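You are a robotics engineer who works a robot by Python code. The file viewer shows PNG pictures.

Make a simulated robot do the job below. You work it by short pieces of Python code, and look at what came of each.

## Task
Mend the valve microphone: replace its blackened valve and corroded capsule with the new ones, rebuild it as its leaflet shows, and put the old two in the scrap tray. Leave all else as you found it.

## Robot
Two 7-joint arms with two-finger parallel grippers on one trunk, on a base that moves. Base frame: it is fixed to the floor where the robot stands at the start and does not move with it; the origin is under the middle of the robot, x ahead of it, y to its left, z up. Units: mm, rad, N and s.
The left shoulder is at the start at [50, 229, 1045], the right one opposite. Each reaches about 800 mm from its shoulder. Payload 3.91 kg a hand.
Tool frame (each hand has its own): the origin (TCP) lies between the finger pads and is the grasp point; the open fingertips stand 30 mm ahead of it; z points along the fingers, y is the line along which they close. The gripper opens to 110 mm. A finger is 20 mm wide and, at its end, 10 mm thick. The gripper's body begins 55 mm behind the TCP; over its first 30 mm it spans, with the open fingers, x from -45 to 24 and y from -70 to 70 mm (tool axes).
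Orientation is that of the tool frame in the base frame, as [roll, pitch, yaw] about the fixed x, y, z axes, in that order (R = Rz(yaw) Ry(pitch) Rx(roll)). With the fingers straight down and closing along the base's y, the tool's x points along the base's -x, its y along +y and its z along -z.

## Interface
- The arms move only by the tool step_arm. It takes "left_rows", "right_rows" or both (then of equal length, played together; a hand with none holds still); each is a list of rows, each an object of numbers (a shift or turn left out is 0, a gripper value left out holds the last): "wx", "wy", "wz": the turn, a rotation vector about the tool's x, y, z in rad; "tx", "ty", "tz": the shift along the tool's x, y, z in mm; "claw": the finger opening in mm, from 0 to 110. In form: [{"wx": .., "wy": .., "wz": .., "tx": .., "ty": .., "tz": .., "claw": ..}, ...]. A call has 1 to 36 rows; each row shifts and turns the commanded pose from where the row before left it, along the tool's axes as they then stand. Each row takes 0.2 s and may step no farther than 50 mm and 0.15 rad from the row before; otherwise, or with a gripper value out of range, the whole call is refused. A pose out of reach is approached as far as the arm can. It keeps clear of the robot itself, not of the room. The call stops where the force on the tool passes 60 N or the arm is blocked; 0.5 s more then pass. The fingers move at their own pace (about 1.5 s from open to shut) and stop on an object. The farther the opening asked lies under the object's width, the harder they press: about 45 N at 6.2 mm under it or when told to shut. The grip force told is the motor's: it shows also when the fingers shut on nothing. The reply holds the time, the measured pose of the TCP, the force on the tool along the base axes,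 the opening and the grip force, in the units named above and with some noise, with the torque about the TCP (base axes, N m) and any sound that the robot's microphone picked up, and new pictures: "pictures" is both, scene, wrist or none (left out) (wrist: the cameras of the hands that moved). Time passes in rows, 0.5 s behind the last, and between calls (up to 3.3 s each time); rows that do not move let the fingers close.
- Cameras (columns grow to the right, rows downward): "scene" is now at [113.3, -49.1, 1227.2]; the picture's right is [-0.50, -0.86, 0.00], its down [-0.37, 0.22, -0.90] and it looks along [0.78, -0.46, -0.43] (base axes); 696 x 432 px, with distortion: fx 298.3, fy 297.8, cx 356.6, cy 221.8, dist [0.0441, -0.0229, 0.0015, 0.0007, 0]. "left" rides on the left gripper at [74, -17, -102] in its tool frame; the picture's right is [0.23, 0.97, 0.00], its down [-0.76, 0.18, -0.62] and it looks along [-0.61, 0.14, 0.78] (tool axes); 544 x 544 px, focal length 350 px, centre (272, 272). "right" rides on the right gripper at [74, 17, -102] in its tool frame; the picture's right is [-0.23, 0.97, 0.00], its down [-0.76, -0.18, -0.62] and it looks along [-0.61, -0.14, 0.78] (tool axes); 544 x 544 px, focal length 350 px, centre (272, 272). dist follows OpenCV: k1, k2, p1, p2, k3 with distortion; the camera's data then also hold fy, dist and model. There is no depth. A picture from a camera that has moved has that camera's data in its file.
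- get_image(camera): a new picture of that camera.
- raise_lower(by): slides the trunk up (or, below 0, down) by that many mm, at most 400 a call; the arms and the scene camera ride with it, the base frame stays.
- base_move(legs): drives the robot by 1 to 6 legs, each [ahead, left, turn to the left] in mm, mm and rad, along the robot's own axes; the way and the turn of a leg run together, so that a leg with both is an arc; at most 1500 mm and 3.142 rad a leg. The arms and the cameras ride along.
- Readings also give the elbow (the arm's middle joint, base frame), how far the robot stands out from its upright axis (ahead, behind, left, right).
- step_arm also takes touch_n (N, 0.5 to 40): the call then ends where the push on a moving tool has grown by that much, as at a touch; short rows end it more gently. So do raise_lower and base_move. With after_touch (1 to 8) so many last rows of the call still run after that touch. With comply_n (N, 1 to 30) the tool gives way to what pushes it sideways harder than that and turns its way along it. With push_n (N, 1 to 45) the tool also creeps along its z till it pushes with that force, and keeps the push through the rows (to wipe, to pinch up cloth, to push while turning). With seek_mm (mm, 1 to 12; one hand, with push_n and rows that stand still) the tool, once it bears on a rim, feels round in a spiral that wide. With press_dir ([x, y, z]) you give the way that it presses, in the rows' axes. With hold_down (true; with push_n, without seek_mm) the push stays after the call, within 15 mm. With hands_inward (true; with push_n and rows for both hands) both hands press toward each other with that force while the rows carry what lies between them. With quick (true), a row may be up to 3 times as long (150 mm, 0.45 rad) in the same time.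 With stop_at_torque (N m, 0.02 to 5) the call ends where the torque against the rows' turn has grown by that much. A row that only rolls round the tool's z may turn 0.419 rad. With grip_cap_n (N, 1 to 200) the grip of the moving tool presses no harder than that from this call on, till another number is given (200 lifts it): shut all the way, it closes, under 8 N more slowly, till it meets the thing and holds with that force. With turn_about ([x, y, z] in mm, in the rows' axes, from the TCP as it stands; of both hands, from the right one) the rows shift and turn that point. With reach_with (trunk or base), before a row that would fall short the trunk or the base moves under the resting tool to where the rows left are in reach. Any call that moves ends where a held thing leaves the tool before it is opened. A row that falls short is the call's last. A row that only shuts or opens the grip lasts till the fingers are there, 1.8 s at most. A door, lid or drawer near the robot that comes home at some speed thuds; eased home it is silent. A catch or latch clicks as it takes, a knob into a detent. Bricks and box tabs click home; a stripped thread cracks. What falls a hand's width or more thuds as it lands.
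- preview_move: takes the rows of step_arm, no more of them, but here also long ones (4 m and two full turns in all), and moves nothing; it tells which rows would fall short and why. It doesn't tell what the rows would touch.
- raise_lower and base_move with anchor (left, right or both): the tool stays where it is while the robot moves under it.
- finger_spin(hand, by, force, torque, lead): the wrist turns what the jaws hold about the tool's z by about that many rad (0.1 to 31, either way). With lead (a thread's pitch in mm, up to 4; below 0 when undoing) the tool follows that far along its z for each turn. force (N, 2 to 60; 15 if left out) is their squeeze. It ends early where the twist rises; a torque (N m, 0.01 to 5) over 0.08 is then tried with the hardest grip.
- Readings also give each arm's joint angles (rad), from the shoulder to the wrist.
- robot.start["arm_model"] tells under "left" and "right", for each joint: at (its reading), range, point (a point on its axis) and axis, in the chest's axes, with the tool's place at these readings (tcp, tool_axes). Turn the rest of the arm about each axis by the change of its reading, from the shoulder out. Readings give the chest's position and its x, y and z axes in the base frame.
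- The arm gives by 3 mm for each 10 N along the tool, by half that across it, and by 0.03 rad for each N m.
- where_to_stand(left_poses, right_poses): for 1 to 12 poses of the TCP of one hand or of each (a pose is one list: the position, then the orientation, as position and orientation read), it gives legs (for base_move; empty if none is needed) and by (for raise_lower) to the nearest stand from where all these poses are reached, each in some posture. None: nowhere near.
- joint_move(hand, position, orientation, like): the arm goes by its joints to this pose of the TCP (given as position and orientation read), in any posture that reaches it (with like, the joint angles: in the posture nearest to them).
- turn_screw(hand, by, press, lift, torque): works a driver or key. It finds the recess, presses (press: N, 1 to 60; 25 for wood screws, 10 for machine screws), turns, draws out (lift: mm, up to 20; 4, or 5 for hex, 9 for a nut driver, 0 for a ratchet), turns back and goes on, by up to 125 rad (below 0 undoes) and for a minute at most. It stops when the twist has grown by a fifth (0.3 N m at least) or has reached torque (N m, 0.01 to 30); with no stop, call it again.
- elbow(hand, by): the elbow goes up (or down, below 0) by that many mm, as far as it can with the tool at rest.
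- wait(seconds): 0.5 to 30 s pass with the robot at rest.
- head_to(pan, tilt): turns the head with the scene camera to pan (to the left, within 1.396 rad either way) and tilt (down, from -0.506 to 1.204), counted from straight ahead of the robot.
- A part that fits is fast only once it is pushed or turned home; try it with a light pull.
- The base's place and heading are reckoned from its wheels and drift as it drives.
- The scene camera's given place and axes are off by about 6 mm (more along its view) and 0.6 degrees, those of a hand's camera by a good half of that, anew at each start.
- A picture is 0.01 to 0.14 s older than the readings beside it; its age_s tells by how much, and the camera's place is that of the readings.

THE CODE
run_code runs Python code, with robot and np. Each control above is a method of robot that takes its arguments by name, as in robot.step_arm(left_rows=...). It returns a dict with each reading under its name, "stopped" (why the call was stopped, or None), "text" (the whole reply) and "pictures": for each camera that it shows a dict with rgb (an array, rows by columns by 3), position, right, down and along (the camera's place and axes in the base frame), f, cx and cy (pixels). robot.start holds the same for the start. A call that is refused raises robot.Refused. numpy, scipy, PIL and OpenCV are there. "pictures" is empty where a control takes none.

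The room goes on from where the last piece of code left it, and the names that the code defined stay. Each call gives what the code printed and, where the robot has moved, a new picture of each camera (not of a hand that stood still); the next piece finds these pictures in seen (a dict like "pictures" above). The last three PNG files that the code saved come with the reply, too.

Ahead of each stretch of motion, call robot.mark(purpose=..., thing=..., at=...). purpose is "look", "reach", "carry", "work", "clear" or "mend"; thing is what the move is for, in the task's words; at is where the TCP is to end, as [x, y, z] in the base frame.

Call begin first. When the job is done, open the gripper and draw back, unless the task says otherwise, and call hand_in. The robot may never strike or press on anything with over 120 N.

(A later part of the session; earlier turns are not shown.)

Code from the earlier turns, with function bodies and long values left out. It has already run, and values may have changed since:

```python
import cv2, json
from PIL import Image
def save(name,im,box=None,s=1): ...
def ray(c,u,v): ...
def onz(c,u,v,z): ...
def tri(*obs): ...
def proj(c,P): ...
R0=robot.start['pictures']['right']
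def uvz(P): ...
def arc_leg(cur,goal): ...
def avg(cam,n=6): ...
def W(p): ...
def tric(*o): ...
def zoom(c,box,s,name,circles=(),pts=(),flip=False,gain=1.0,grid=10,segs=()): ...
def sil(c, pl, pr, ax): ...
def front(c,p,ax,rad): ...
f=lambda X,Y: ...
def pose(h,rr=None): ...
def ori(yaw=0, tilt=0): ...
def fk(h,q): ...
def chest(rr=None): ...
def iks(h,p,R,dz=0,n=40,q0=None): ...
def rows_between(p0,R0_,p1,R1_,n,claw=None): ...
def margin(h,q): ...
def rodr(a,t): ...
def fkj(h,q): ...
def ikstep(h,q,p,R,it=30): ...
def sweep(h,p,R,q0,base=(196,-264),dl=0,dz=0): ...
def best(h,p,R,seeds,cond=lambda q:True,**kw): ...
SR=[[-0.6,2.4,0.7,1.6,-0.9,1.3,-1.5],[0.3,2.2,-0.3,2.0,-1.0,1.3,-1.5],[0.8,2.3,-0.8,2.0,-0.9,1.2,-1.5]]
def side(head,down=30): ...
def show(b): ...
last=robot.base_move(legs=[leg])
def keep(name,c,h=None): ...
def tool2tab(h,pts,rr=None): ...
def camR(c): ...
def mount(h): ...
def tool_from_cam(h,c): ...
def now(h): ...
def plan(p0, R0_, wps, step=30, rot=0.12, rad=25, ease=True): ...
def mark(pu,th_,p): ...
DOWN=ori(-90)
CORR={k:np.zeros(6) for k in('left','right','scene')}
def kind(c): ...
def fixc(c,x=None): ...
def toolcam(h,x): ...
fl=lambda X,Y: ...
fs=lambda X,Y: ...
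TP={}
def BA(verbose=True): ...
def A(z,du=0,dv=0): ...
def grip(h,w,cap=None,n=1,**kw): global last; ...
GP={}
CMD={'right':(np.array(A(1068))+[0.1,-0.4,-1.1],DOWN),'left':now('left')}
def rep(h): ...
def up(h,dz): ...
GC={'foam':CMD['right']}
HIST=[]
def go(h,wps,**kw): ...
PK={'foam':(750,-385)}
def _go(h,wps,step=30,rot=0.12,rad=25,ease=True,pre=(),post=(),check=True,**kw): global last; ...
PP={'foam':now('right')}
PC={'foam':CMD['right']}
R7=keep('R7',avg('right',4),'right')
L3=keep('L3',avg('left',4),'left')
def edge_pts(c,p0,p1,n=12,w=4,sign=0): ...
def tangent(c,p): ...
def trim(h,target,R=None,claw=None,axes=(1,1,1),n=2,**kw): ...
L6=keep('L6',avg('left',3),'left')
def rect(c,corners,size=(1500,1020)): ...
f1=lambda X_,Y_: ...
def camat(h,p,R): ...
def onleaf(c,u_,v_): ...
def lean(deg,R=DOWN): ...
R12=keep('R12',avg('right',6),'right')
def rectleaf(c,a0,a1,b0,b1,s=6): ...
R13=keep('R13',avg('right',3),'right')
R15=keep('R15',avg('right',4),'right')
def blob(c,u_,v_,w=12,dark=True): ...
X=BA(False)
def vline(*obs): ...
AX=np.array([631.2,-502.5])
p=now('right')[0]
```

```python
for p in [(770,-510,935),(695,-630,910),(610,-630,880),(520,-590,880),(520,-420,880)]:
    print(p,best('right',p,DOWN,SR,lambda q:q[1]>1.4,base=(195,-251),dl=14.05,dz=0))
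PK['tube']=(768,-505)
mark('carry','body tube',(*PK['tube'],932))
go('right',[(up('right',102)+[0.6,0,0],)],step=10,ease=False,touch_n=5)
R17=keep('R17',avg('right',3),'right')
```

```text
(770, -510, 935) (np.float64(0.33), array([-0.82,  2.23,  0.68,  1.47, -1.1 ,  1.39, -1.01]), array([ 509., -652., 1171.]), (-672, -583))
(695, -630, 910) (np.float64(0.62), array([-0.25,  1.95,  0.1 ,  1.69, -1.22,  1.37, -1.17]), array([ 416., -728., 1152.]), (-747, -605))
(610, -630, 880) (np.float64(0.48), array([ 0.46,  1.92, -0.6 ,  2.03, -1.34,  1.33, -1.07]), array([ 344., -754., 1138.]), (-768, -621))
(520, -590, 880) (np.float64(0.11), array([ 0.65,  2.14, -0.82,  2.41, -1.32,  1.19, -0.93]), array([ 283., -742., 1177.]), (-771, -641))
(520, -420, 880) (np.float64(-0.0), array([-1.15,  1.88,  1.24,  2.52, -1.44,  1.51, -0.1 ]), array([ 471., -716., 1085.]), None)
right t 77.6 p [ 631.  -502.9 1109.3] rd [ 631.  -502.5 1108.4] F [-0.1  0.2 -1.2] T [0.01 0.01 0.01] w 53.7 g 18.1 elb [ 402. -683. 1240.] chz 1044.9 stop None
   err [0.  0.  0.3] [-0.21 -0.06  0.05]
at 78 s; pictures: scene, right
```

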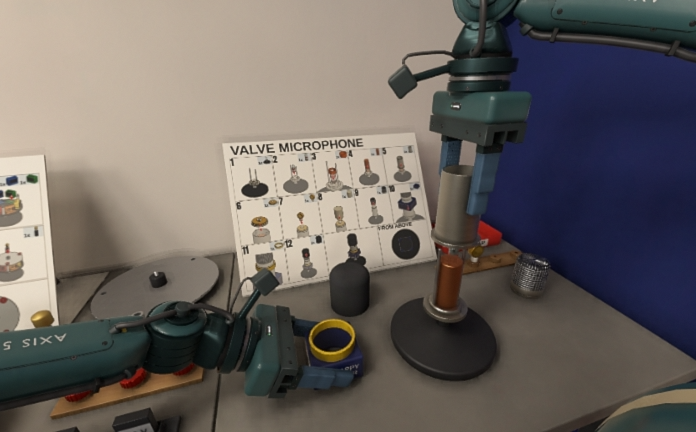

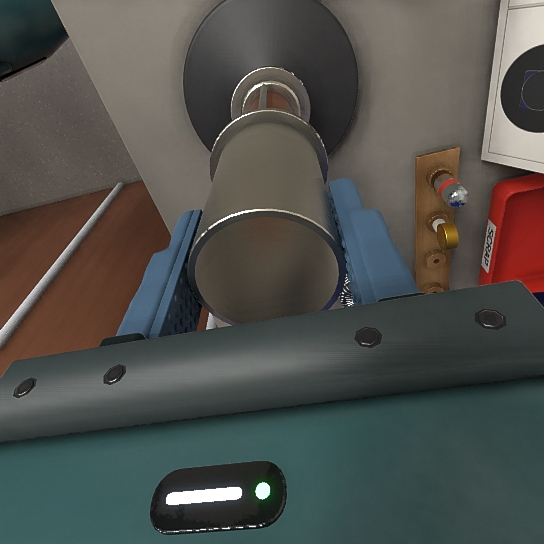

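```python
go('right',[((*PK['tube'],1109),),((*PK['tube'],940),)],step=28,rad=55)
go('right',[((*PK['tube'],918),)],step=1.6,ease=False,touch_n=2.5)
S8=keep('S8',avg('scene',8))
zoom(fixc(S8),(410,230,490,335),9,'a.png',gain=1.3,circles=[(*AX,988,16.5),(*AX,914,32)],pts=[X['railL'],X['railR']]);
```

```text
right t 80.6 p [ 770.  -506.4  940.1] rd [ 769.5 -504.5  940.7] F [-0.  -0.6 -2. ] T [-0.01  0.01  0.05] w 53.7 g 17.9 elb [ 505. -636. 1198.] chz 1044.6 stop None
   err [ 2.  -1.4  0.1] [-0.19 -0.06  0.07]
right t 83.0 p [ 768.2 -505.5  929.2] rd [ 769.5 -506.5  929.4] F [-0.2 -0.4 -1.8] T [0.01 0.03 0.  ] w 53.7 g 17.9 elb [ 511. -637. 1195.] chz 1044.6 stop stopped in row 9 (right hand): the force on the tool changed by as much as was asked; the commanded pose now lies on the row's line, as far along as the tool got
   > stopped in row 9 (right hand): the force on the tool changed by as much as was asked; the commanded pose now lies on the row's line, as far along as the tool got
at 83 s; pictures: scene, right, a.png
```

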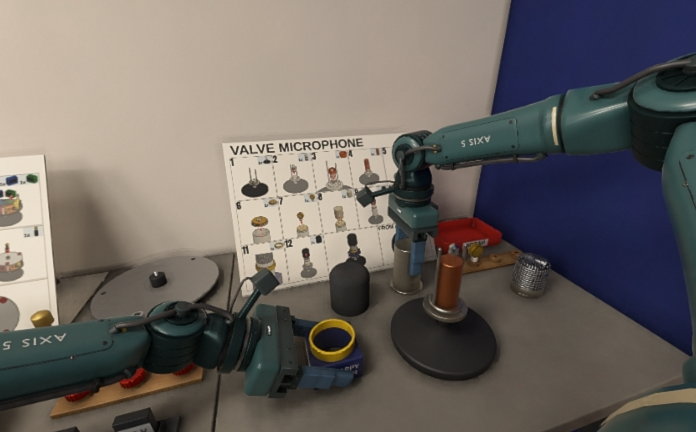

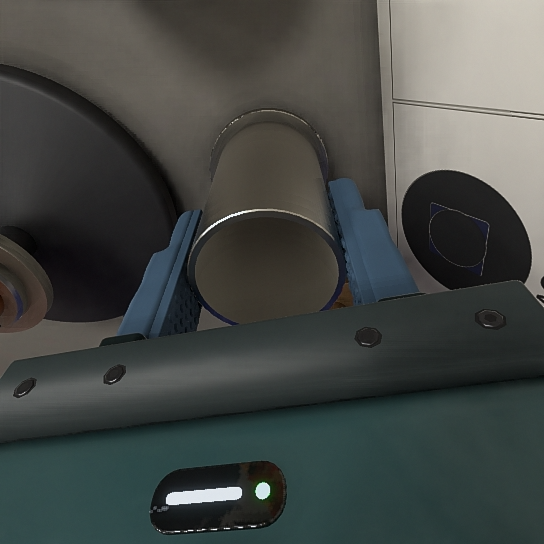

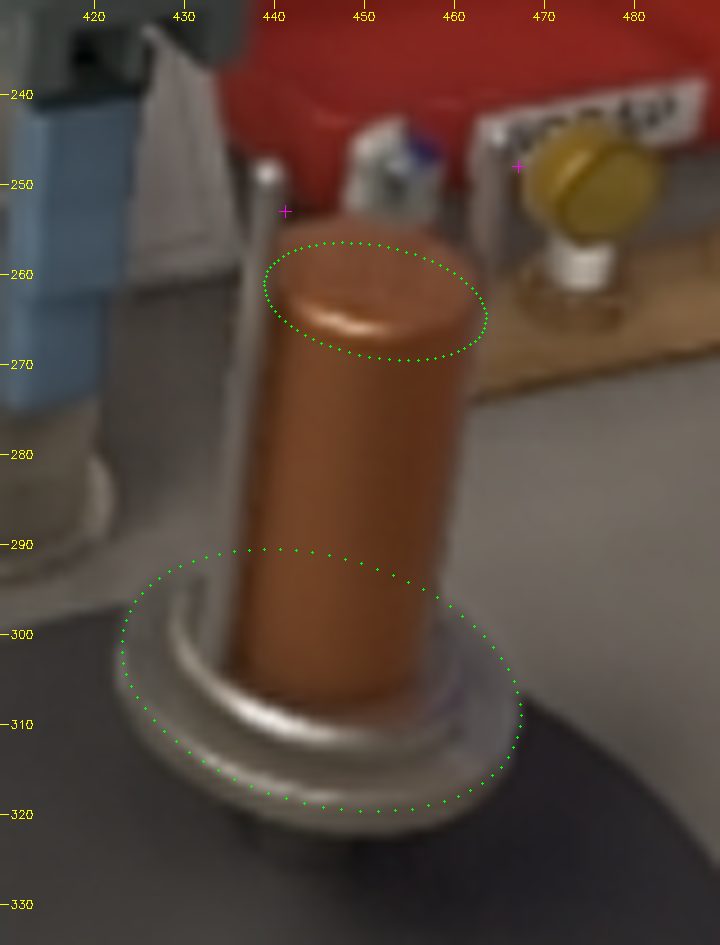

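```python
PP['tube']=now('right');PC['tube']=CMD['right']
TP['railL'].append((S8,439.2,248.7));TP['railR'].append((S8,464.8,244.2))
mark('clear','body tube',(*PK['tube'],1010))
grip('right',70)
mark('reach','valve shield',A(985))
go('right',[((*PK['tube'],1062),DOWN),(A(1062),DOWN,48),(A(1035),DOWN,48)],step=26,rad=35)
R18=keep('R18',avg('right',4),'right')
zoom(fixc(R18),(195,60,345,270),5.5,'a.png',gain=1.4,circles=[(*AX,991,16),(*AX,914,32)],pts=[X['railL'],X['railR']]);
```

```text
right t 83.5 p [ 768.7 -505.8  929.3] rd [ 768.2 -505.8  929.8] F [-0.   0.4 -1. ] T [-0.01 -0.01 -0.02] w 69.9 g 0.1 elb [ 511. -637. 1195.] chz 1044.7 stop None
right t 86.8 p [ 633.2 -503.  1034.7] rd [ 633.6 -504.  1034.6] F [ 0.1 -0.2  0.1] T [-0.03  0.04 -0.03] w 48.1 g 0.1 elb [ 406. -700. 1213.] chz 1045.0 stop None
   err [ 2.  -0.5 -0.3] [ 0.05 -0.19  0.04]
at 87 s; pictures: scene, right, a.png
```

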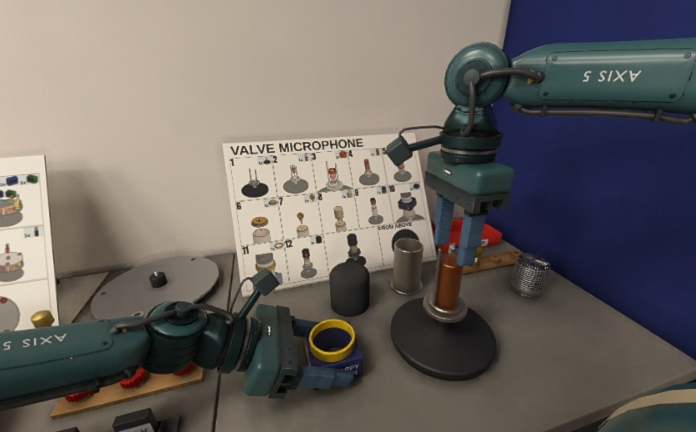

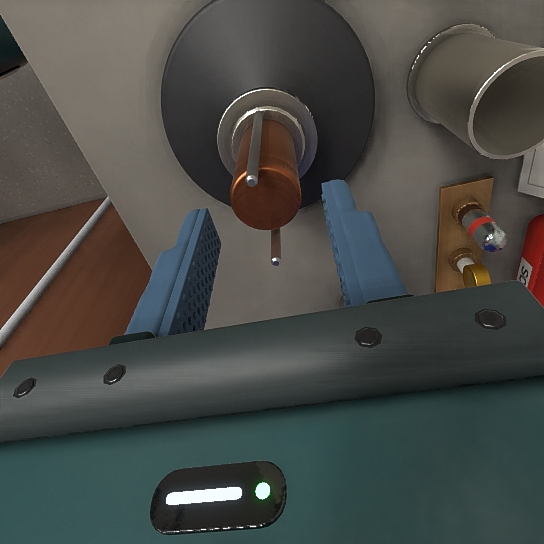

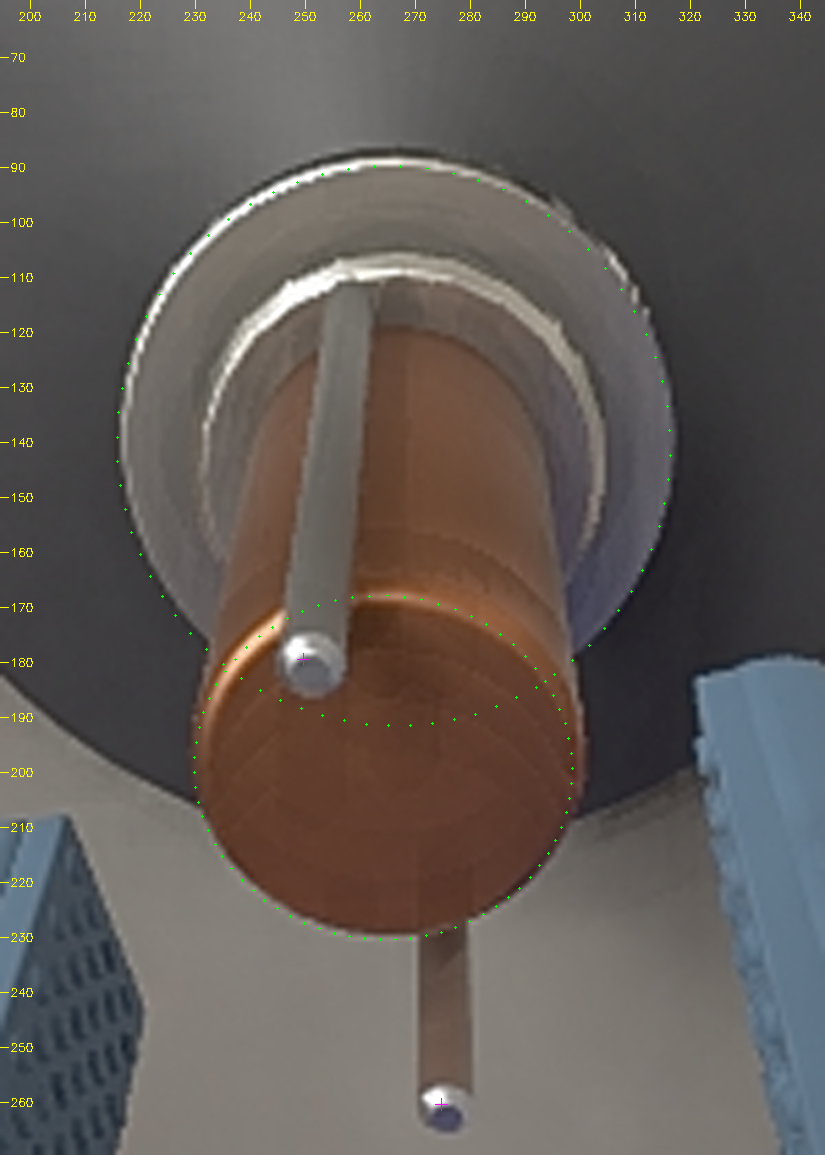

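```python
TP['railL'].append((R18,250.8,181.3));TP['railR'].append((R18,275.6,262.7))
X=BA(False);print({k:X[k].round(1) for k in('railL','railR','sock3','sock4','bFL','leafBR','vtip','dotL')},CORR)
for k in ('railL','railR','sock3'): print([np.linalg.norm(proj(fixc(c),W(X[k]))-[u,v]).round(1) for c,u,v in TP[k]])
AX=np.array([631.5,-502.0])
go('right',[(A(985,-0.7,0),DOWN,44)],step=14)
p=now('right')[0]
if abs(p[0]-AX[0])>0.9: trim('right',p+0.6*(np.array(A(985))-p),axes=(1,1,0))
grip('right',0,cap=15,n=2)
GP['shield']=now('right');GC['shield']=CMD['right']
R19=keep('R19',avg('right',3),'right')
PK['shield']=(600,-640)
mark('carry','valve shield',(*PK['shield'],912))
go('right',[(up('right',12),)],step=2,ease=False,touch_n=5)
```

```text
{'railL': array([ 631.3, -482.3, 1013.1]), 'railR': array([ 632. , -522.3, 1013.4]), 'sock3': array([ 791.6, -734.3,  861. ]), 'sock4': array([ 791.8, -788.3,  862.8]), 'bFL': array([ 766.8, -594.8,  852.1]), 'leafBR': array([ 832.7, -611.9,  853. ]), 'vtip': array([ 789.5, -620.4,  916. ]), 'dotL': array([ 650.2, -466.1,  939.6])} {'left': array([-1.242, -3.036, -0.838, -0.   , -0.011, -0.001]), 'right': array([ 1.86 ,  2.245, -3.507, -0.002, -0.002, -0.   ]), 'scene': array([ 1.496,  2.566, 10.572,  0.005,  0.001,  0.009])}
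[np.float64(1.8), np.float64(1.0), np.float64(0.6), np.float64(0.2)]
[np.float64(1.3), np.float64(0.8), np.float64(0.4), np.float64(0.7)]
[np.float64(0.7), np.float64(0.5), np.float64(1.1), np.float64(0.4)]
right t 88.4 p [ 630.8 -502.8  984.2] rd [ 630.7 -503.8  984.3] F [-0.3  0.3  0.9] T [-0.01  0.    0.01] w 44.3 g 0.1 elb [ 413. -705. 1194.] chz 1045.0 stop None
   err [-0.  -0.8 -0.8] [ 0.05 -0.17 -0.03]
right t 89.8 p [ 630.8 -502.9  984.2] rd [ 630.7 -503.8  984.4] F [0.1 0.2 0.1] T [-0.01  0.03 -0.03] w 33.2 g 12.4 elb [ 413. -705. 1194.] chz 1045.0 stop None
right t 91.3 p [ 630.7 -502.2  996. ] rd [ 631.8 -501.9  996.2] F [ 0.  -0.4 -0.3] T [-0.03 -0.02  0.  ] w 33.2 g 12.8 elb [ 413. -708. 1200.] chz 1045.0 stop None
   err [-0.1 -0.2 -1. ] [-0.   -0.17  0.11]
at 91 s; pictures: scene, right
```

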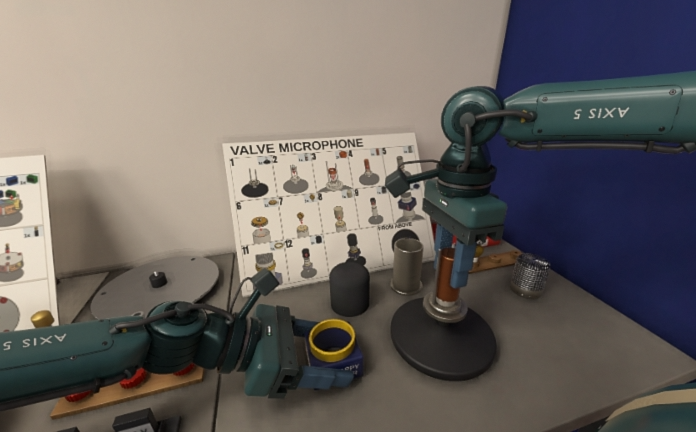

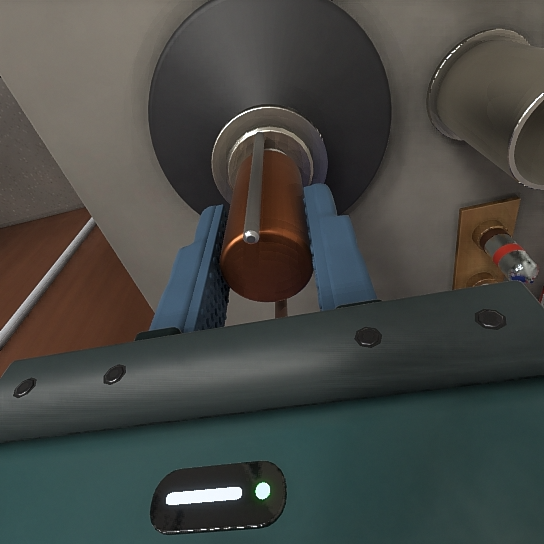

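```python
PK['shield']=(700,-628)
mark('carry','valve shield',(*PK['shield'],912))
go('right',[(up('right',94)+[0.3,0,0],)],step=10,ease=False,touch_n=4)
if not last['stopped']:
    R20=keep('R20',avg('right',3),'right')
    go('right',[((*PK['shield'],1091),),((*PK['shield'],922),)],step=28,rad=55)
    go('right',[((*PK['shield'],900),)],step=1.6,ease=False,touch_n=2)
S9=keep('S9',avg('scene',8))
zoom(fixc(S9),(410,230,490,335),9,'a.png',gain=1.3,circles=[(*AX,975,10),(*AX,914,32)],pts=[X['railL'],X['railR']]);
```

```text
right t 95.5 p [ 631.9 -501.6 1090.8] rd [ 631.8 -501.7 1091.9] F [ 0.2  0.1 -0.4] T [-0.01 -0.02 -0.03] w 33.2 g 12.4 elb [ 401. -686. 1236.] chz 1045.0 stop None
   err [ 0.8  0.4 -0.2] [ 0.05 -0.21  0.04]
right t 98.5 p [ 699.7 -628.5  920.7] rd [ 699.4 -628.   921.9] F [ 0.3 -0.3 -0.6] T [ 0.01  0.04 -0.01] w 33.2 g 12.8 elb [ 417. -732. 1131.] chz 1043.4 stop None
   err [-0.3 -0.5 -1.3] [ 0.02 -0.19  0.05]
right t 100.7 p [ 700.5 -627.7  911.9] rd [ 701.1 -627.8  912. ] F [0.1 0.5 0. ] T [0.01 0.02 0.03] w 33.2 g 13.0 elb [ 419. -735. 1129.] chz 1043.4 stop stopped in row 8 (right hand): the force on the tool changed by as much as was asked; the commanded pose now lies on the row's line, as far along as the tool got
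   > stopped in row 8 (right hand): the force on the tool changed by as much as was asked; the commanded pose now lies on the row's line, as far along as the tool got
at 101 s; pictures: scene, right, a.png
```

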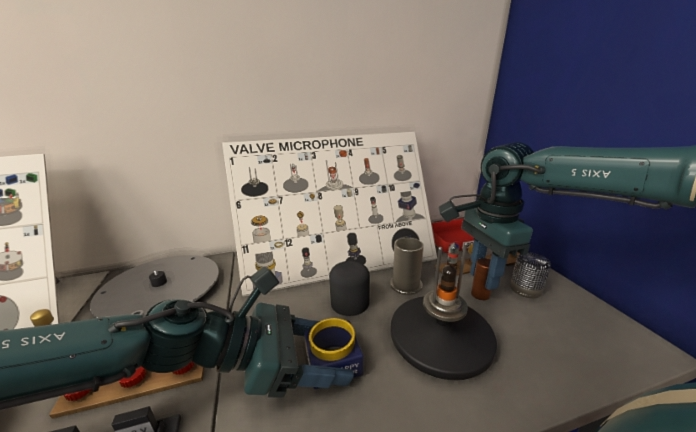

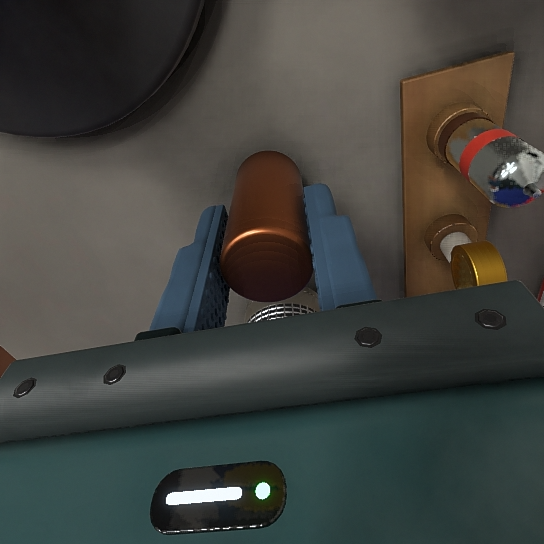

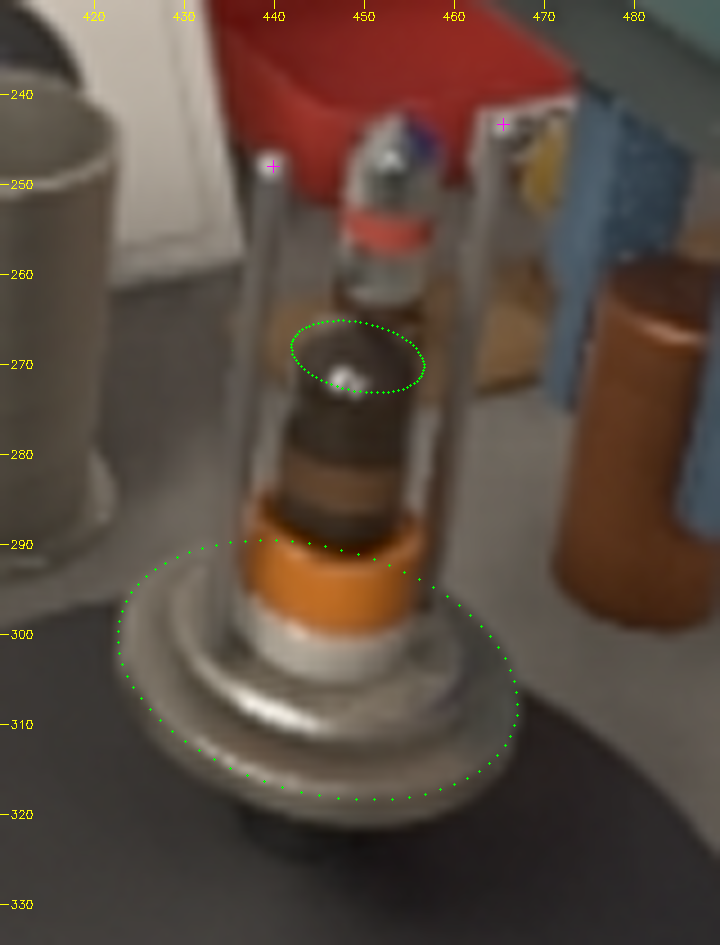

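```python
R21=keep('R21',avg('right',4),'right')
PP['shield']=now('right');PC['shield']=CMD['right']
mark('clear','valve shield',(*PK['shield'],990))
grip('right',46)
mark('reach','damper ring',A(964))
go('right',[((*PK['shield'],1060),DOWN),(A(1060),DOWN,40),(A(1020),DOWN,40)],step=26,rad=35)
R22=keep('R22',avg('right',4),'right')
zoom(fixc(R22),(205,80,335,250),6.5,'a.png',gain=1.5,circles=[(*AX,943,13.5),(*AX,914,32),(*AX,970,10)],pts=[X['railL'],X['railR'],A(980)])
zoom(fixc(R21),(395,40,544,300),4.5,'b.png',gain=1.3,circles=[(789.5,-620.4,861,11.5),(789.5,-620.4,903,10),(790.3,-676,861,11.5)],pts=[X['vtip']]);
```

```text
right t 101.2 p [ 700.5 -627.7  911.9] rd [ 701.1 -627.8  911.9] F [ 0.6 -0.5  0.4] T [-0.01 -0.01  0.  ] w 46.1 g 0.0 elb [ 419. -735. 1129.] chz 1043.4 stop None
right t 104.6 p [ 633.  -501.3 1021. ] rd [ 633.4 -502.2 1019.1] F [-0.4 -0.1 -0.1] T [ 0.01  0.02 -0.03] w 40.3 g 0.1 elb [ 409. -704. 1207.] chz 1043.8 stop None
   err [1.5 0.7 1. ] [ 0.06 -0.2   0.  ]
at 105 s; pictures: scene, right, a.png, b.png
```

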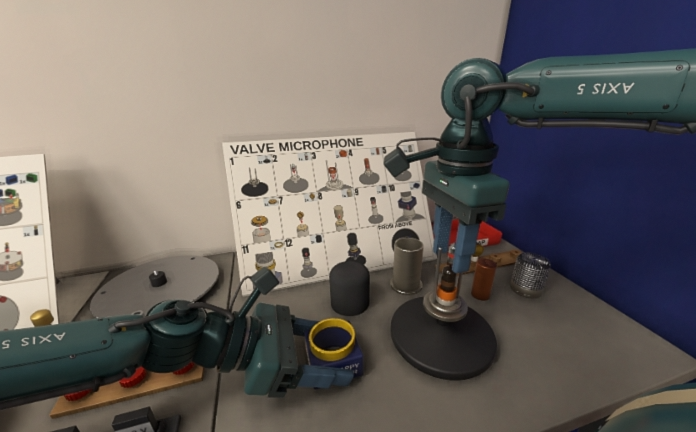

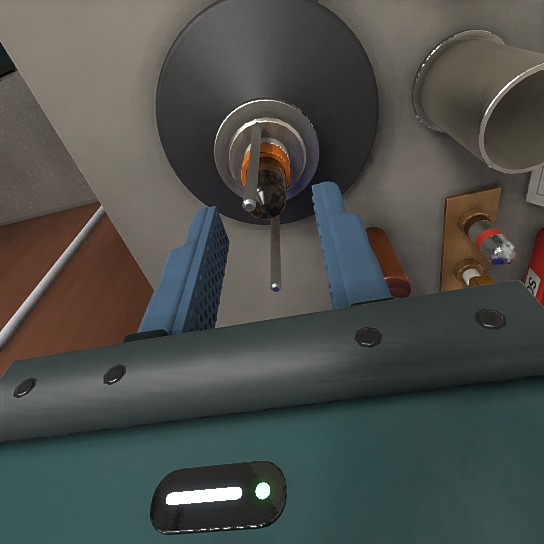

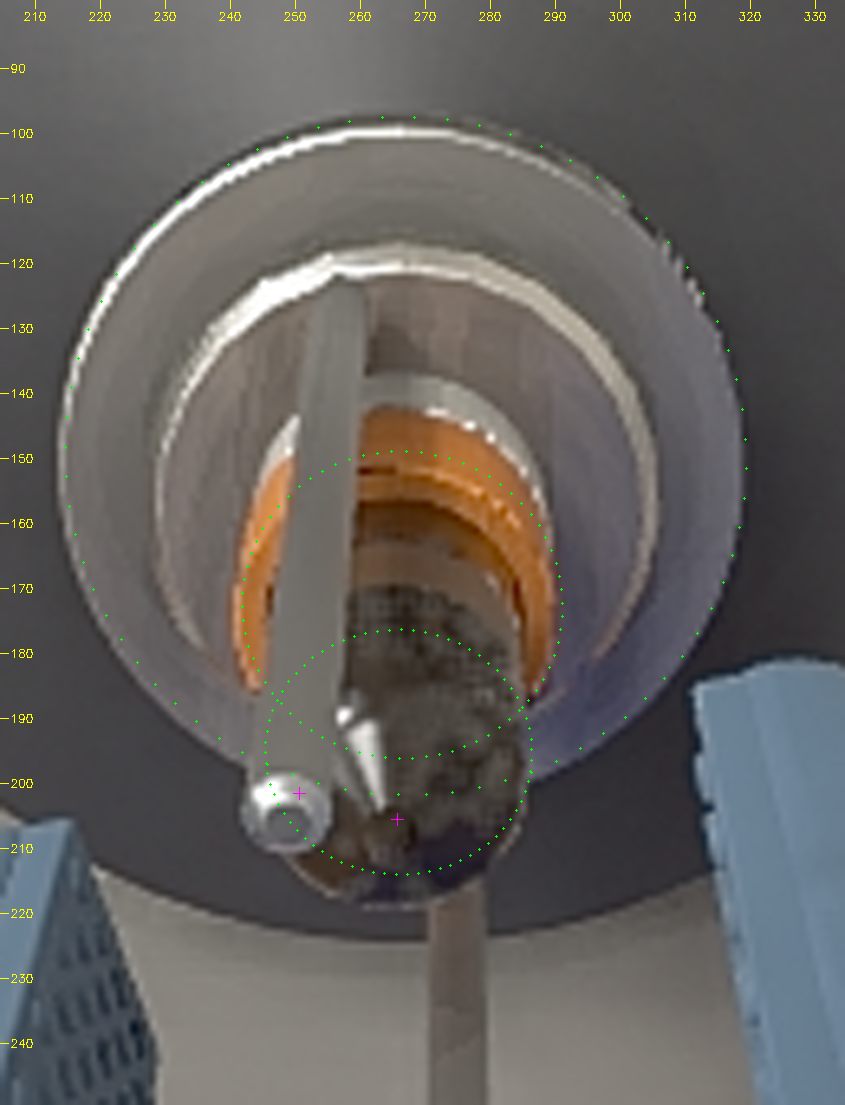

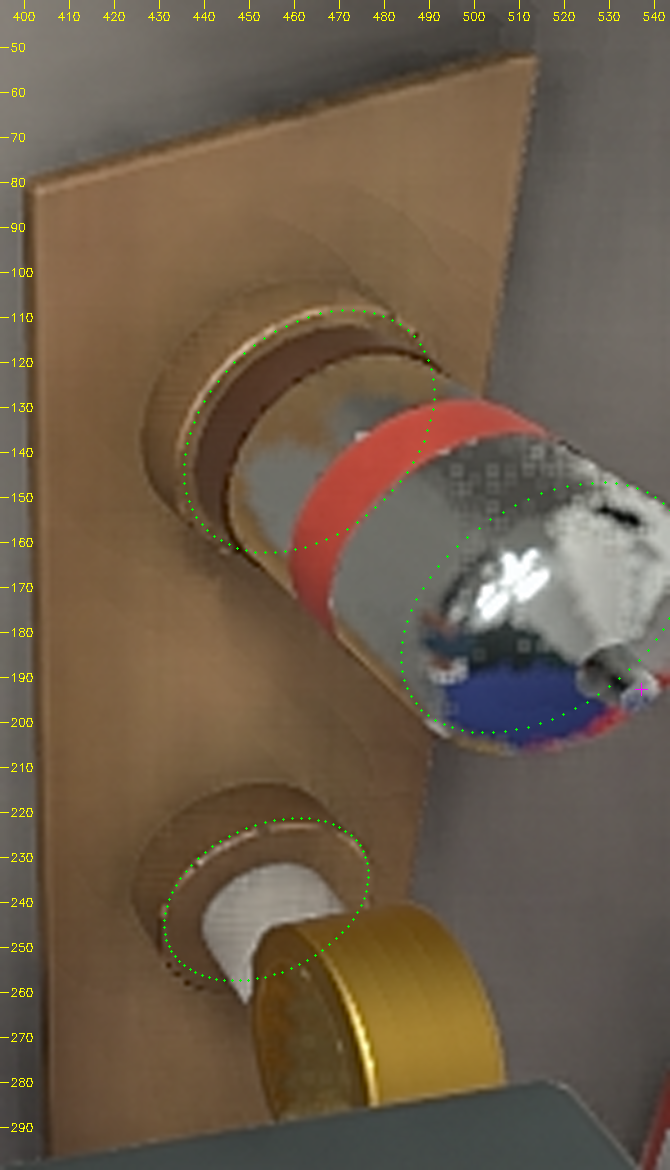

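```python
go('right',[(A(964.5,-1.0,-0.5),DOWN,37)],step=10,touch_n=3)
p=now('right')[0]
R23=keep('R23',avg('right',4),'right')
zoom(fixc(R23),(195,120,345,310),6,'a.png',gain=1.5,circles=[(*AX,944,13.5),(*AX,914,32),(*AX,970,10)],pts=[X['railL'],X['railR'],A(980)]+tool2tab('right',[(0,0,30),(0,0,20)]))
```

```text
right t 107.4 p [ 630.8 -503.2  963.9] rd [ 630.1 -502.8  964.1] F [0.2 0.3 1.2] T [-0.03 -0.02  0.01] w 37.1 g 0.1 elb [ 416. -710. 1186.] chz 1043.8 stop None
   err [ 0.3 -0.7 -0.6] [ 0.03 -0.2  -0.05]
at 107 s; pictures: scene, right, a.png
```

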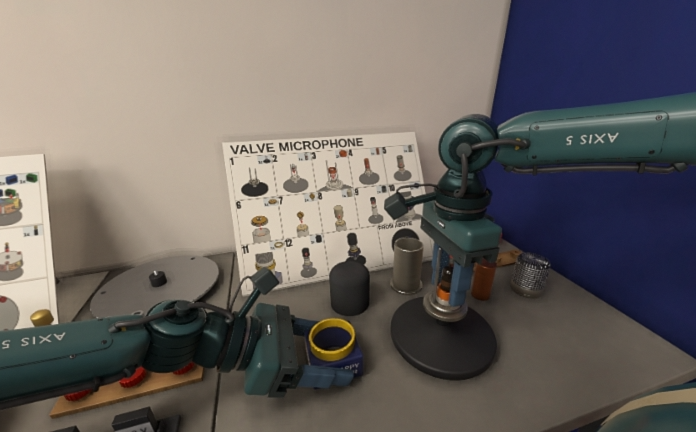

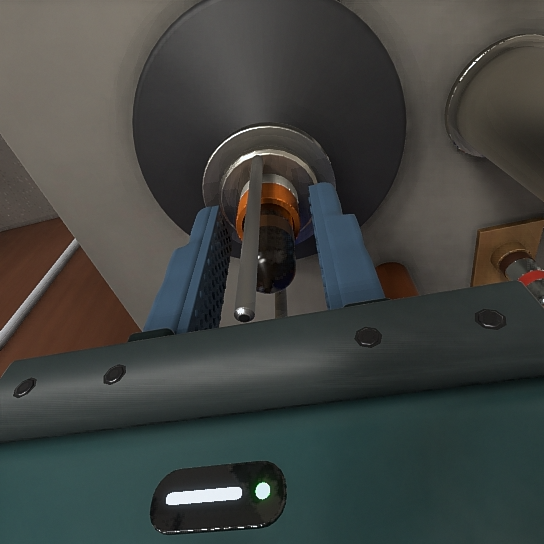

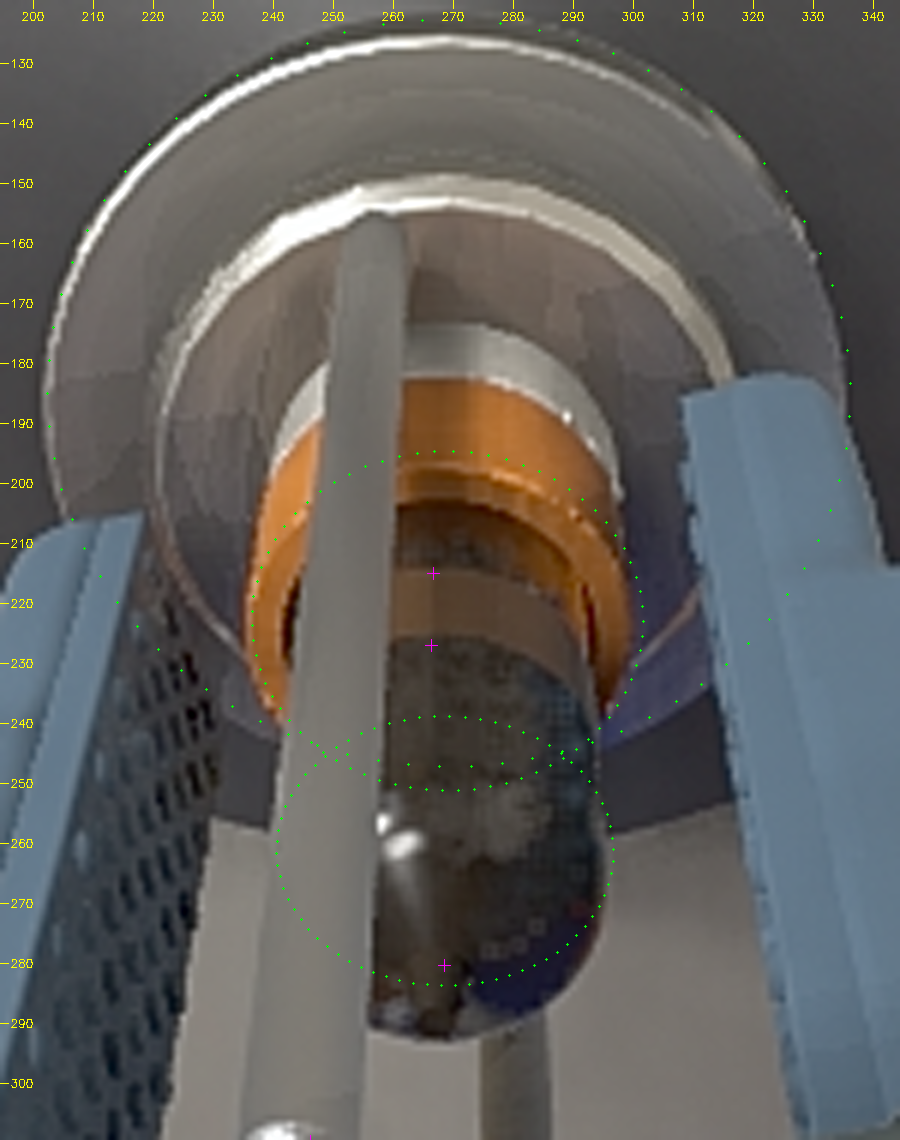

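```python
grip('right',0,cap=10,n=2)
GP['damper']=now('right');GC['damper']=CMD['right']
R24=keep('R24',avg('right',4),'right')
PK['damper']=(640,-650)
mark('carry','damper ring',(*PK['damper'],883))
go('right',[(up('right',12),)],step=2,ease=False,touch_n=4)
R25=keep('R25',avg('right',3),'right')
```

```text
right t 108.8 p [ 630.8 -503.2  963.9] rd [ 629.9 -502.9  964.2] F [-0.5 -0.5 -0.4] T [ 0.    0.   -0.02] w 26.3 g 10.6 elb [ 416. -710. 1189.] chz 1043.8 stop None
right t 110.0 p [ 631.  -502.1  968.6] rd [ 632.7 -502.5  970.1] F [ 1.4 -0.   1. ] T [ 0.01 -0.02  0.02] w 26.3 g 11.1 elb [ 417. -709. 1187.] chz 1043.8 stop stopped in row 4 (right hand): the force on the tool changed by as much as was asked; the commanded pose now lies on the row's line, as far along as the tool got
   > stopped in row 4 (right hand): the force on the tool changed by as much as was asked; the commanded pose now lies on the row's line, as far along as the tool got
at 110 s; pictures: scene, right
```

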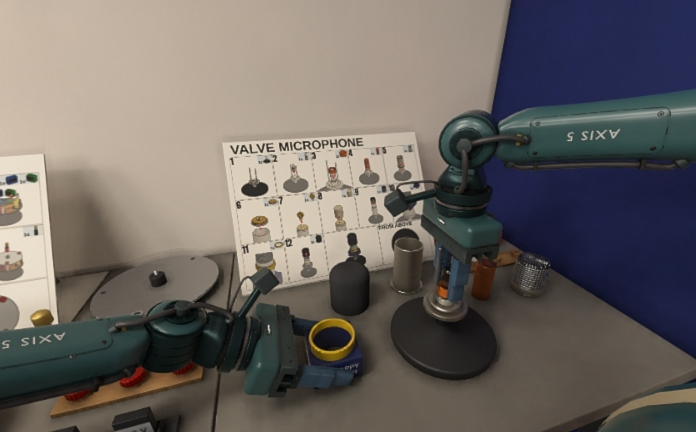

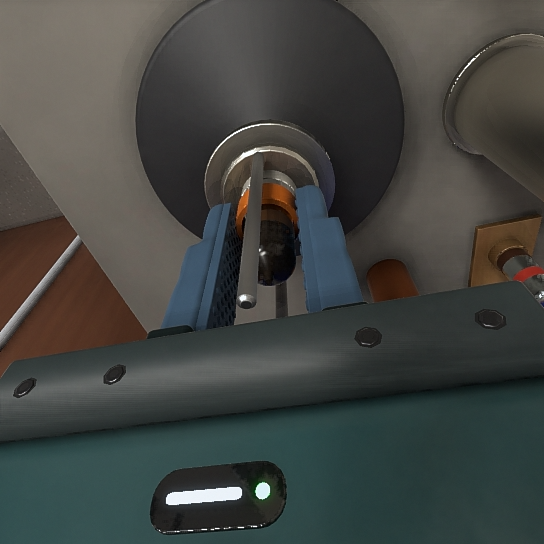

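```python
a=zoom(fixc(R24),(215,150,325,330),6,'a.png',gain=1.7)
b=zoom(fixc(R25),(215,150,325,330),6,'a.png',gain=1.7)
Image.fromarray(np.hstack([a,b])).save('a.png')
print(CMD['right'][0],GC['damper'][0])
for e in HIST[-14:]: print(e['cmd'].round(1),(e['true']-e['cmd']).round(1),(e['rd']-e['cmd']).round(1),bool(e['stop']))
```

```text
[ 630.5   -502.5    968.598] [ 630.5 -502.5  964.5]
[ 630.4 -503.   995. ] [ 0.8  0.3 -0.7] [ 0.3  1.  -0. ] False
[ 630.4 -503.  1007. ] [-0.1 -0.1  0.9] [-0.2  0.2  0.3] False
[ 631. -503. 1109.] [0.  0.  0.3] [-0.   0.5 -0.6] False
[ 768. -505.  940.] [ 2.  -1.4  0.1] [1.5 0.5 0.7] False
[ 768. -505.  918.] [ 0.2 -0.5 11.2] [ 1.5 -1.5 11.4] True
[ 631.2 -502.5 1035. ] [ 2.  -0.5 -0.3] [ 2.4 -1.5 -0.4] False
[ 630.8 -502.   985. ] [-0.  -0.8 -0.8] [-0.1 -1.8 -0.7] False
[ 630.8 -502.   997. ] [-0.1 -0.2 -1. ] [ 1.   0.1 -0.8] False
[ 631.1 -502.  1091. ] [ 0.8  0.4 -0.2] [0.7 0.3 0.9] False
[ 700. -628.  922.] [-0.3 -0.5 -1.3] [-0.6  0.  -0.1] False
[ 700. -628.  900.] [ 0.5  0.3 11.9] [ 1.1  0.2 12. ] True
[ 631.5 -502.  1020. ] [1.5 0.7 1. ] [ 1.9 -0.2 -0.9] False
[ 630.5 -502.5  964.5] [ 0.3 -0.7 -0.6] [-0.4 -0.3 -0.4] False
[ 630.5 -502.5  976.5] [ 0.5  0.4 -7.9] [ 2.2  0.  -6.4] True
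at 110 s; pictures: a.png
```

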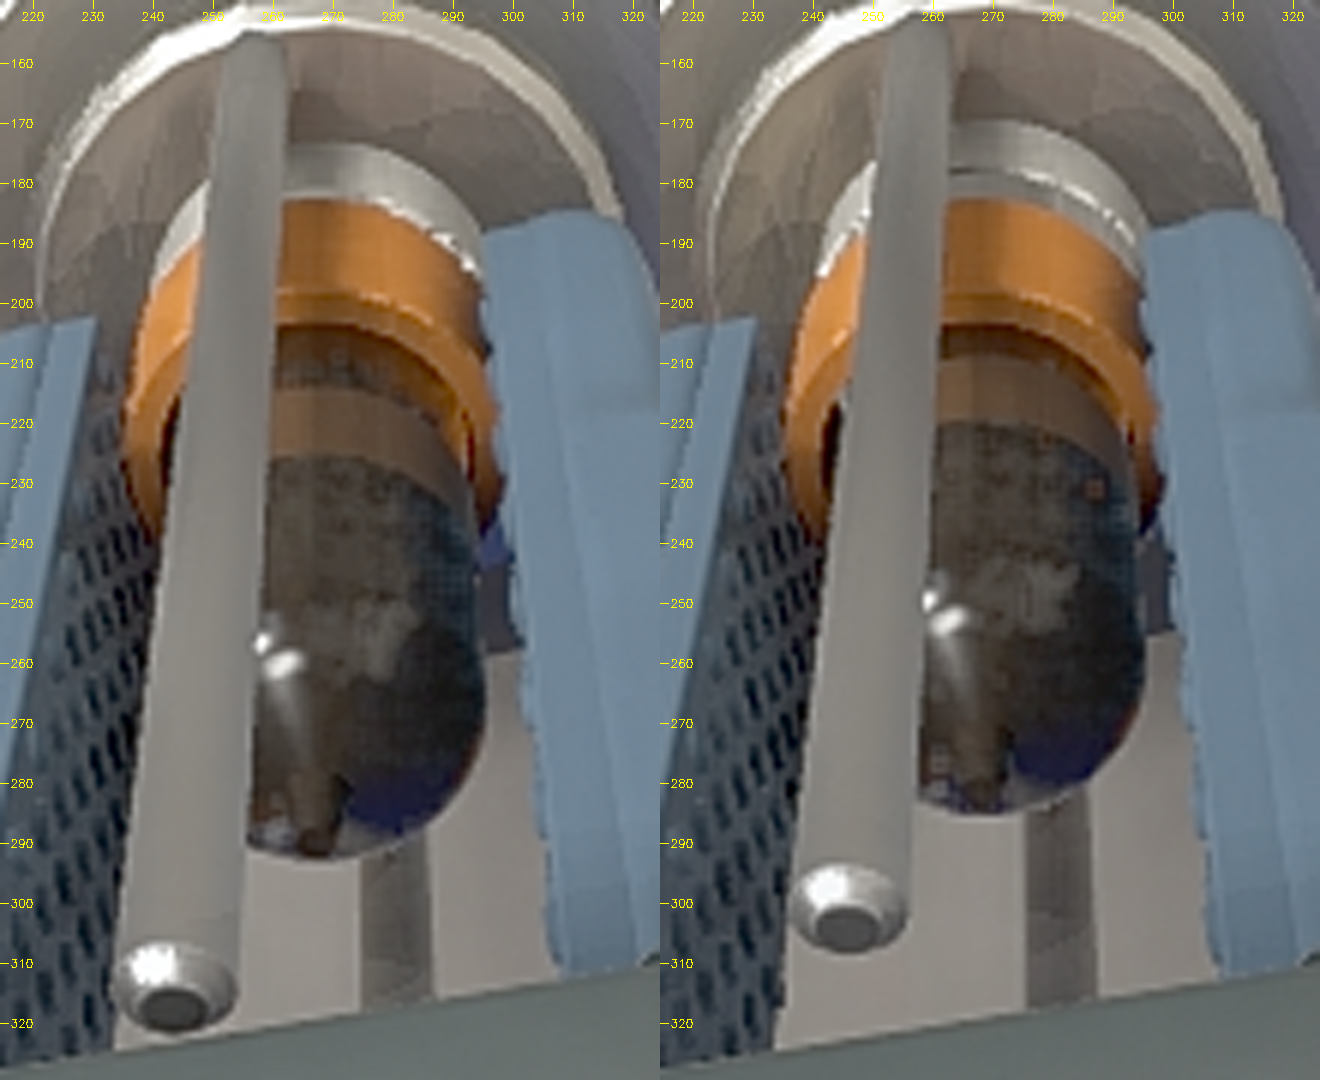

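```python
go('right',[(up('right',3)+[0.4,0,0],),(up('right',52)+[0.4,0,0],)],step=3.5,rad=2,ease=False,touch_n=6)
R26=keep('R26',avg('right',3),'right')
zoom(fixc(R26),(205,90,335,270),6,'a.png',gain=1.7);
```

```text
right t 113.5 p [ 631.  -501.9 1022.6] rd [ 630.8 -502.  1020.9] F [0.8 0.5 0.1] T [0.   0.02 0.  ] w 26.3 g 11.0 elb [ 406. -703. 1207.] chz 1043.8 stop None
   err [0.1 0.6 2. ] [ 0.01 -0.12 -0.03]
at 113 s; pictures: scene, right, a.png
```

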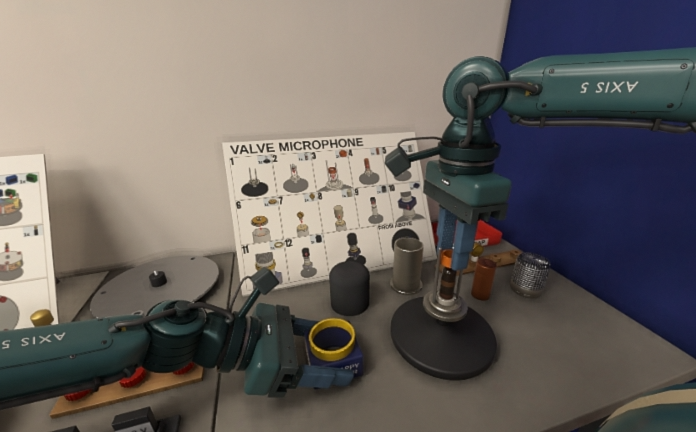

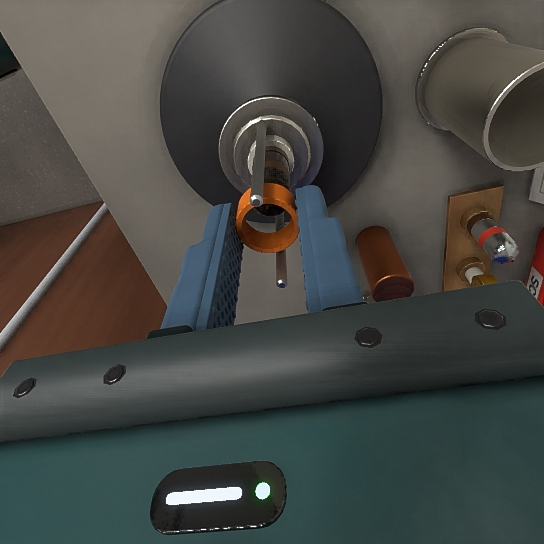

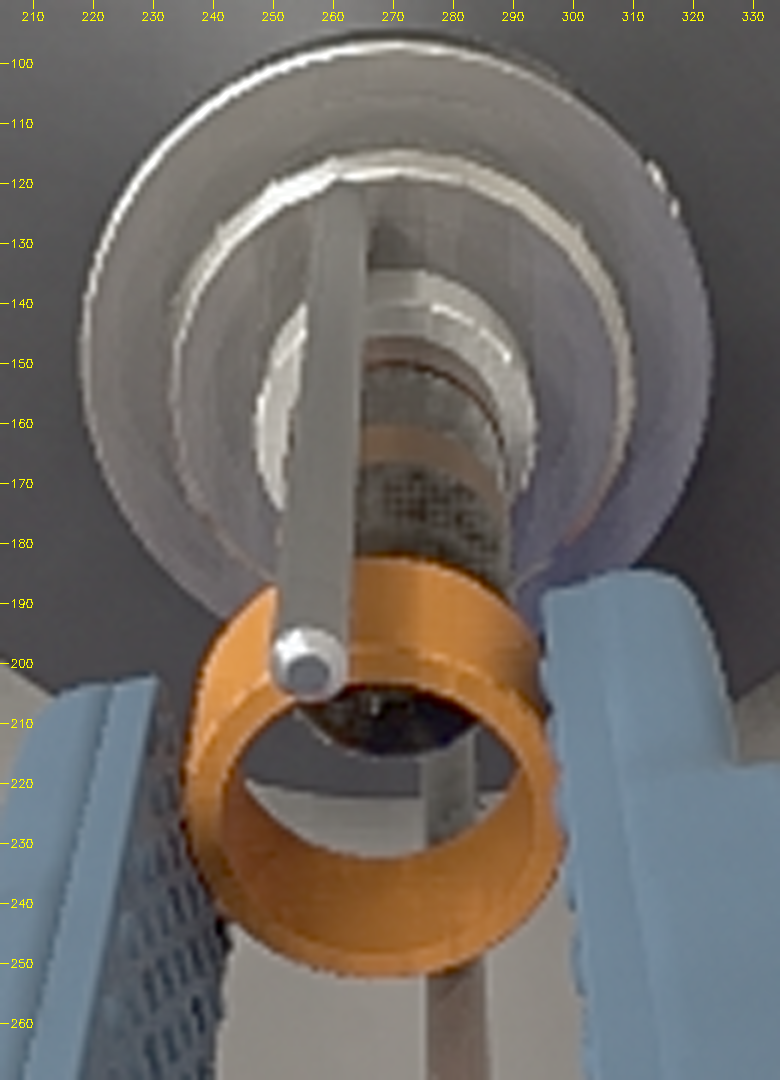

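```python
PK['damper']=(642,-655)
go('right',[((*CMD['right'][0][:2],1072),),((*PK['damper'],1072),),((*PK['damper'],893),)],step=28,rad=25)
go('right',[((*PK['damper'],874),)],step=1.6,ease=False,touch_n=2)
R27=keep('R27',avg('right',3),'right')
S10=keep('S10',avg('scene',8))
zoom(fixc(S10),(410,230,490,335),9,'a.png',gain=1.5,circles=[(*AX,930,13),(*AX,970,10)],pts=[X['railL'],X['railR'],A(984)]);
```

```text
right t 117.0 p [ 643.  -655.5  892.1] rd [ 642.5 -655.9  892.7] F [0.  0.5 0.4] T [-0.01 -0.02 -0.01] w 26.3 g 10.8 elb [ 359. -756. 1121.] chz 1043.5 stop None
   err [ 1.  -0.5 -0.9] [-0.16  0.14  0.02]
right t 119.2 p [ 642.7 -655.9  883.1] rd [ 642.8 -655.3  883.1] F [ 0.2 -0.3  0.3] T [-0.01  0.    0.02] w 26.3 g 11.2 elb [ 363. -759. 1120.] chz 1043.5 stop stopped in row 9 (right hand): the force on the tool changed by as much as was asked; the commanded pose now lies on the row's line, as far along as the tool got
   > stopped in row 9 (right hand): the force on the tool changed by as much as was asked; the commanded pose now lies on the row's line, as far along as the tool got
at 119 s; pictures: scene, right, a.png
```

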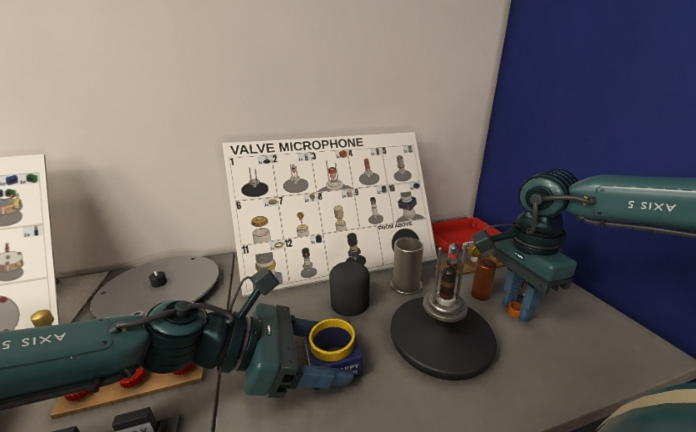

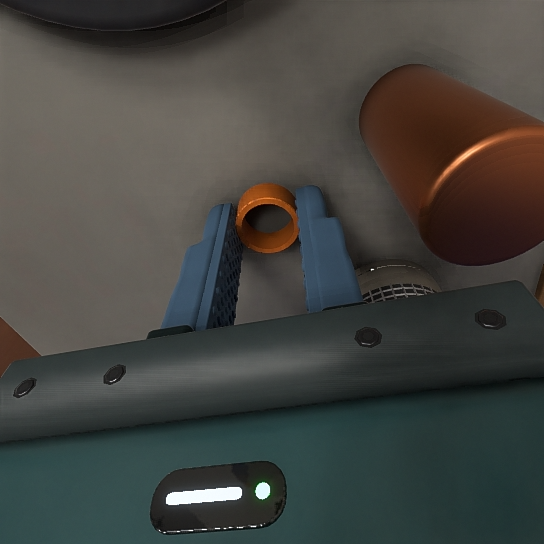

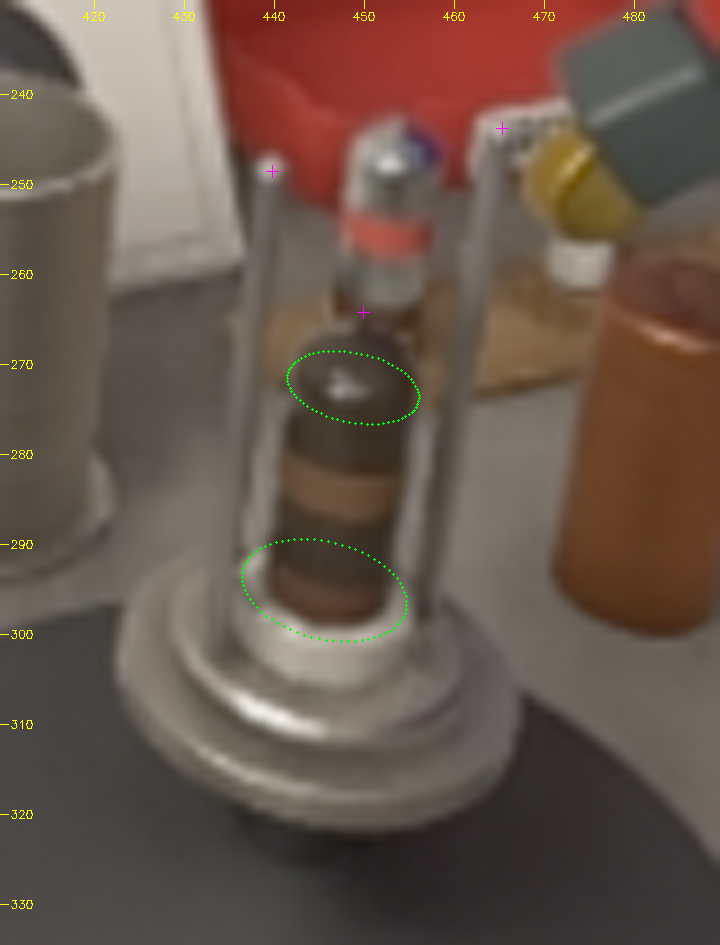

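```python
PP['damper']=now('right');PC['damper']=CMD['right']
mark('clear','damper ring',(*PK['damper'],930))
grip('right',38)
mark('reach','blackened valve',A(972))
go('right',[((*PK['damper'],1062),DOWN),(A(1062,-0.7,-0.5),DOWN,32),(A(972,-0.7,-0.5),DOWN,32)],step=24,rad=30)
p=now('right')[0]
R28=keep('R28',avg('right',4),'right')
zoom(fixc(R28),(205,110,335,300),6,'a.png',gain=1.7,circles=[(*AX,930,13)],pts=[X['railL'],X['railR'],A(984)]+tool2tab('right',[(0,0,30),(0,0,10),(0,0,-10)]));
```

```text
right t 119.8 p [ 642.7 -655.9  883. ] rd [ 642.9 -655.4  883. ] F [ 1.  -0.2  1.2] T [-0.04 -0.01  0.04] w 38.2 g 0.0 elb [ 364. -760. 1121.] chz 1043.5 stop None
right t 124.6 p [ 629.6 -502.6  970. ] rd [ 629.7 -503.   970.7] F [0.7 0.2 0.5] T [-0.01 -0.02 -0.01] w 32.0 g 0.1 elb [ 407. -697. 1211.] chz 1043.5 stop None
   err [-1.2 -0.1 -2. ] [-0.13  0.2   0.04]
at 125 s; pictures: scene, right, a.png
```

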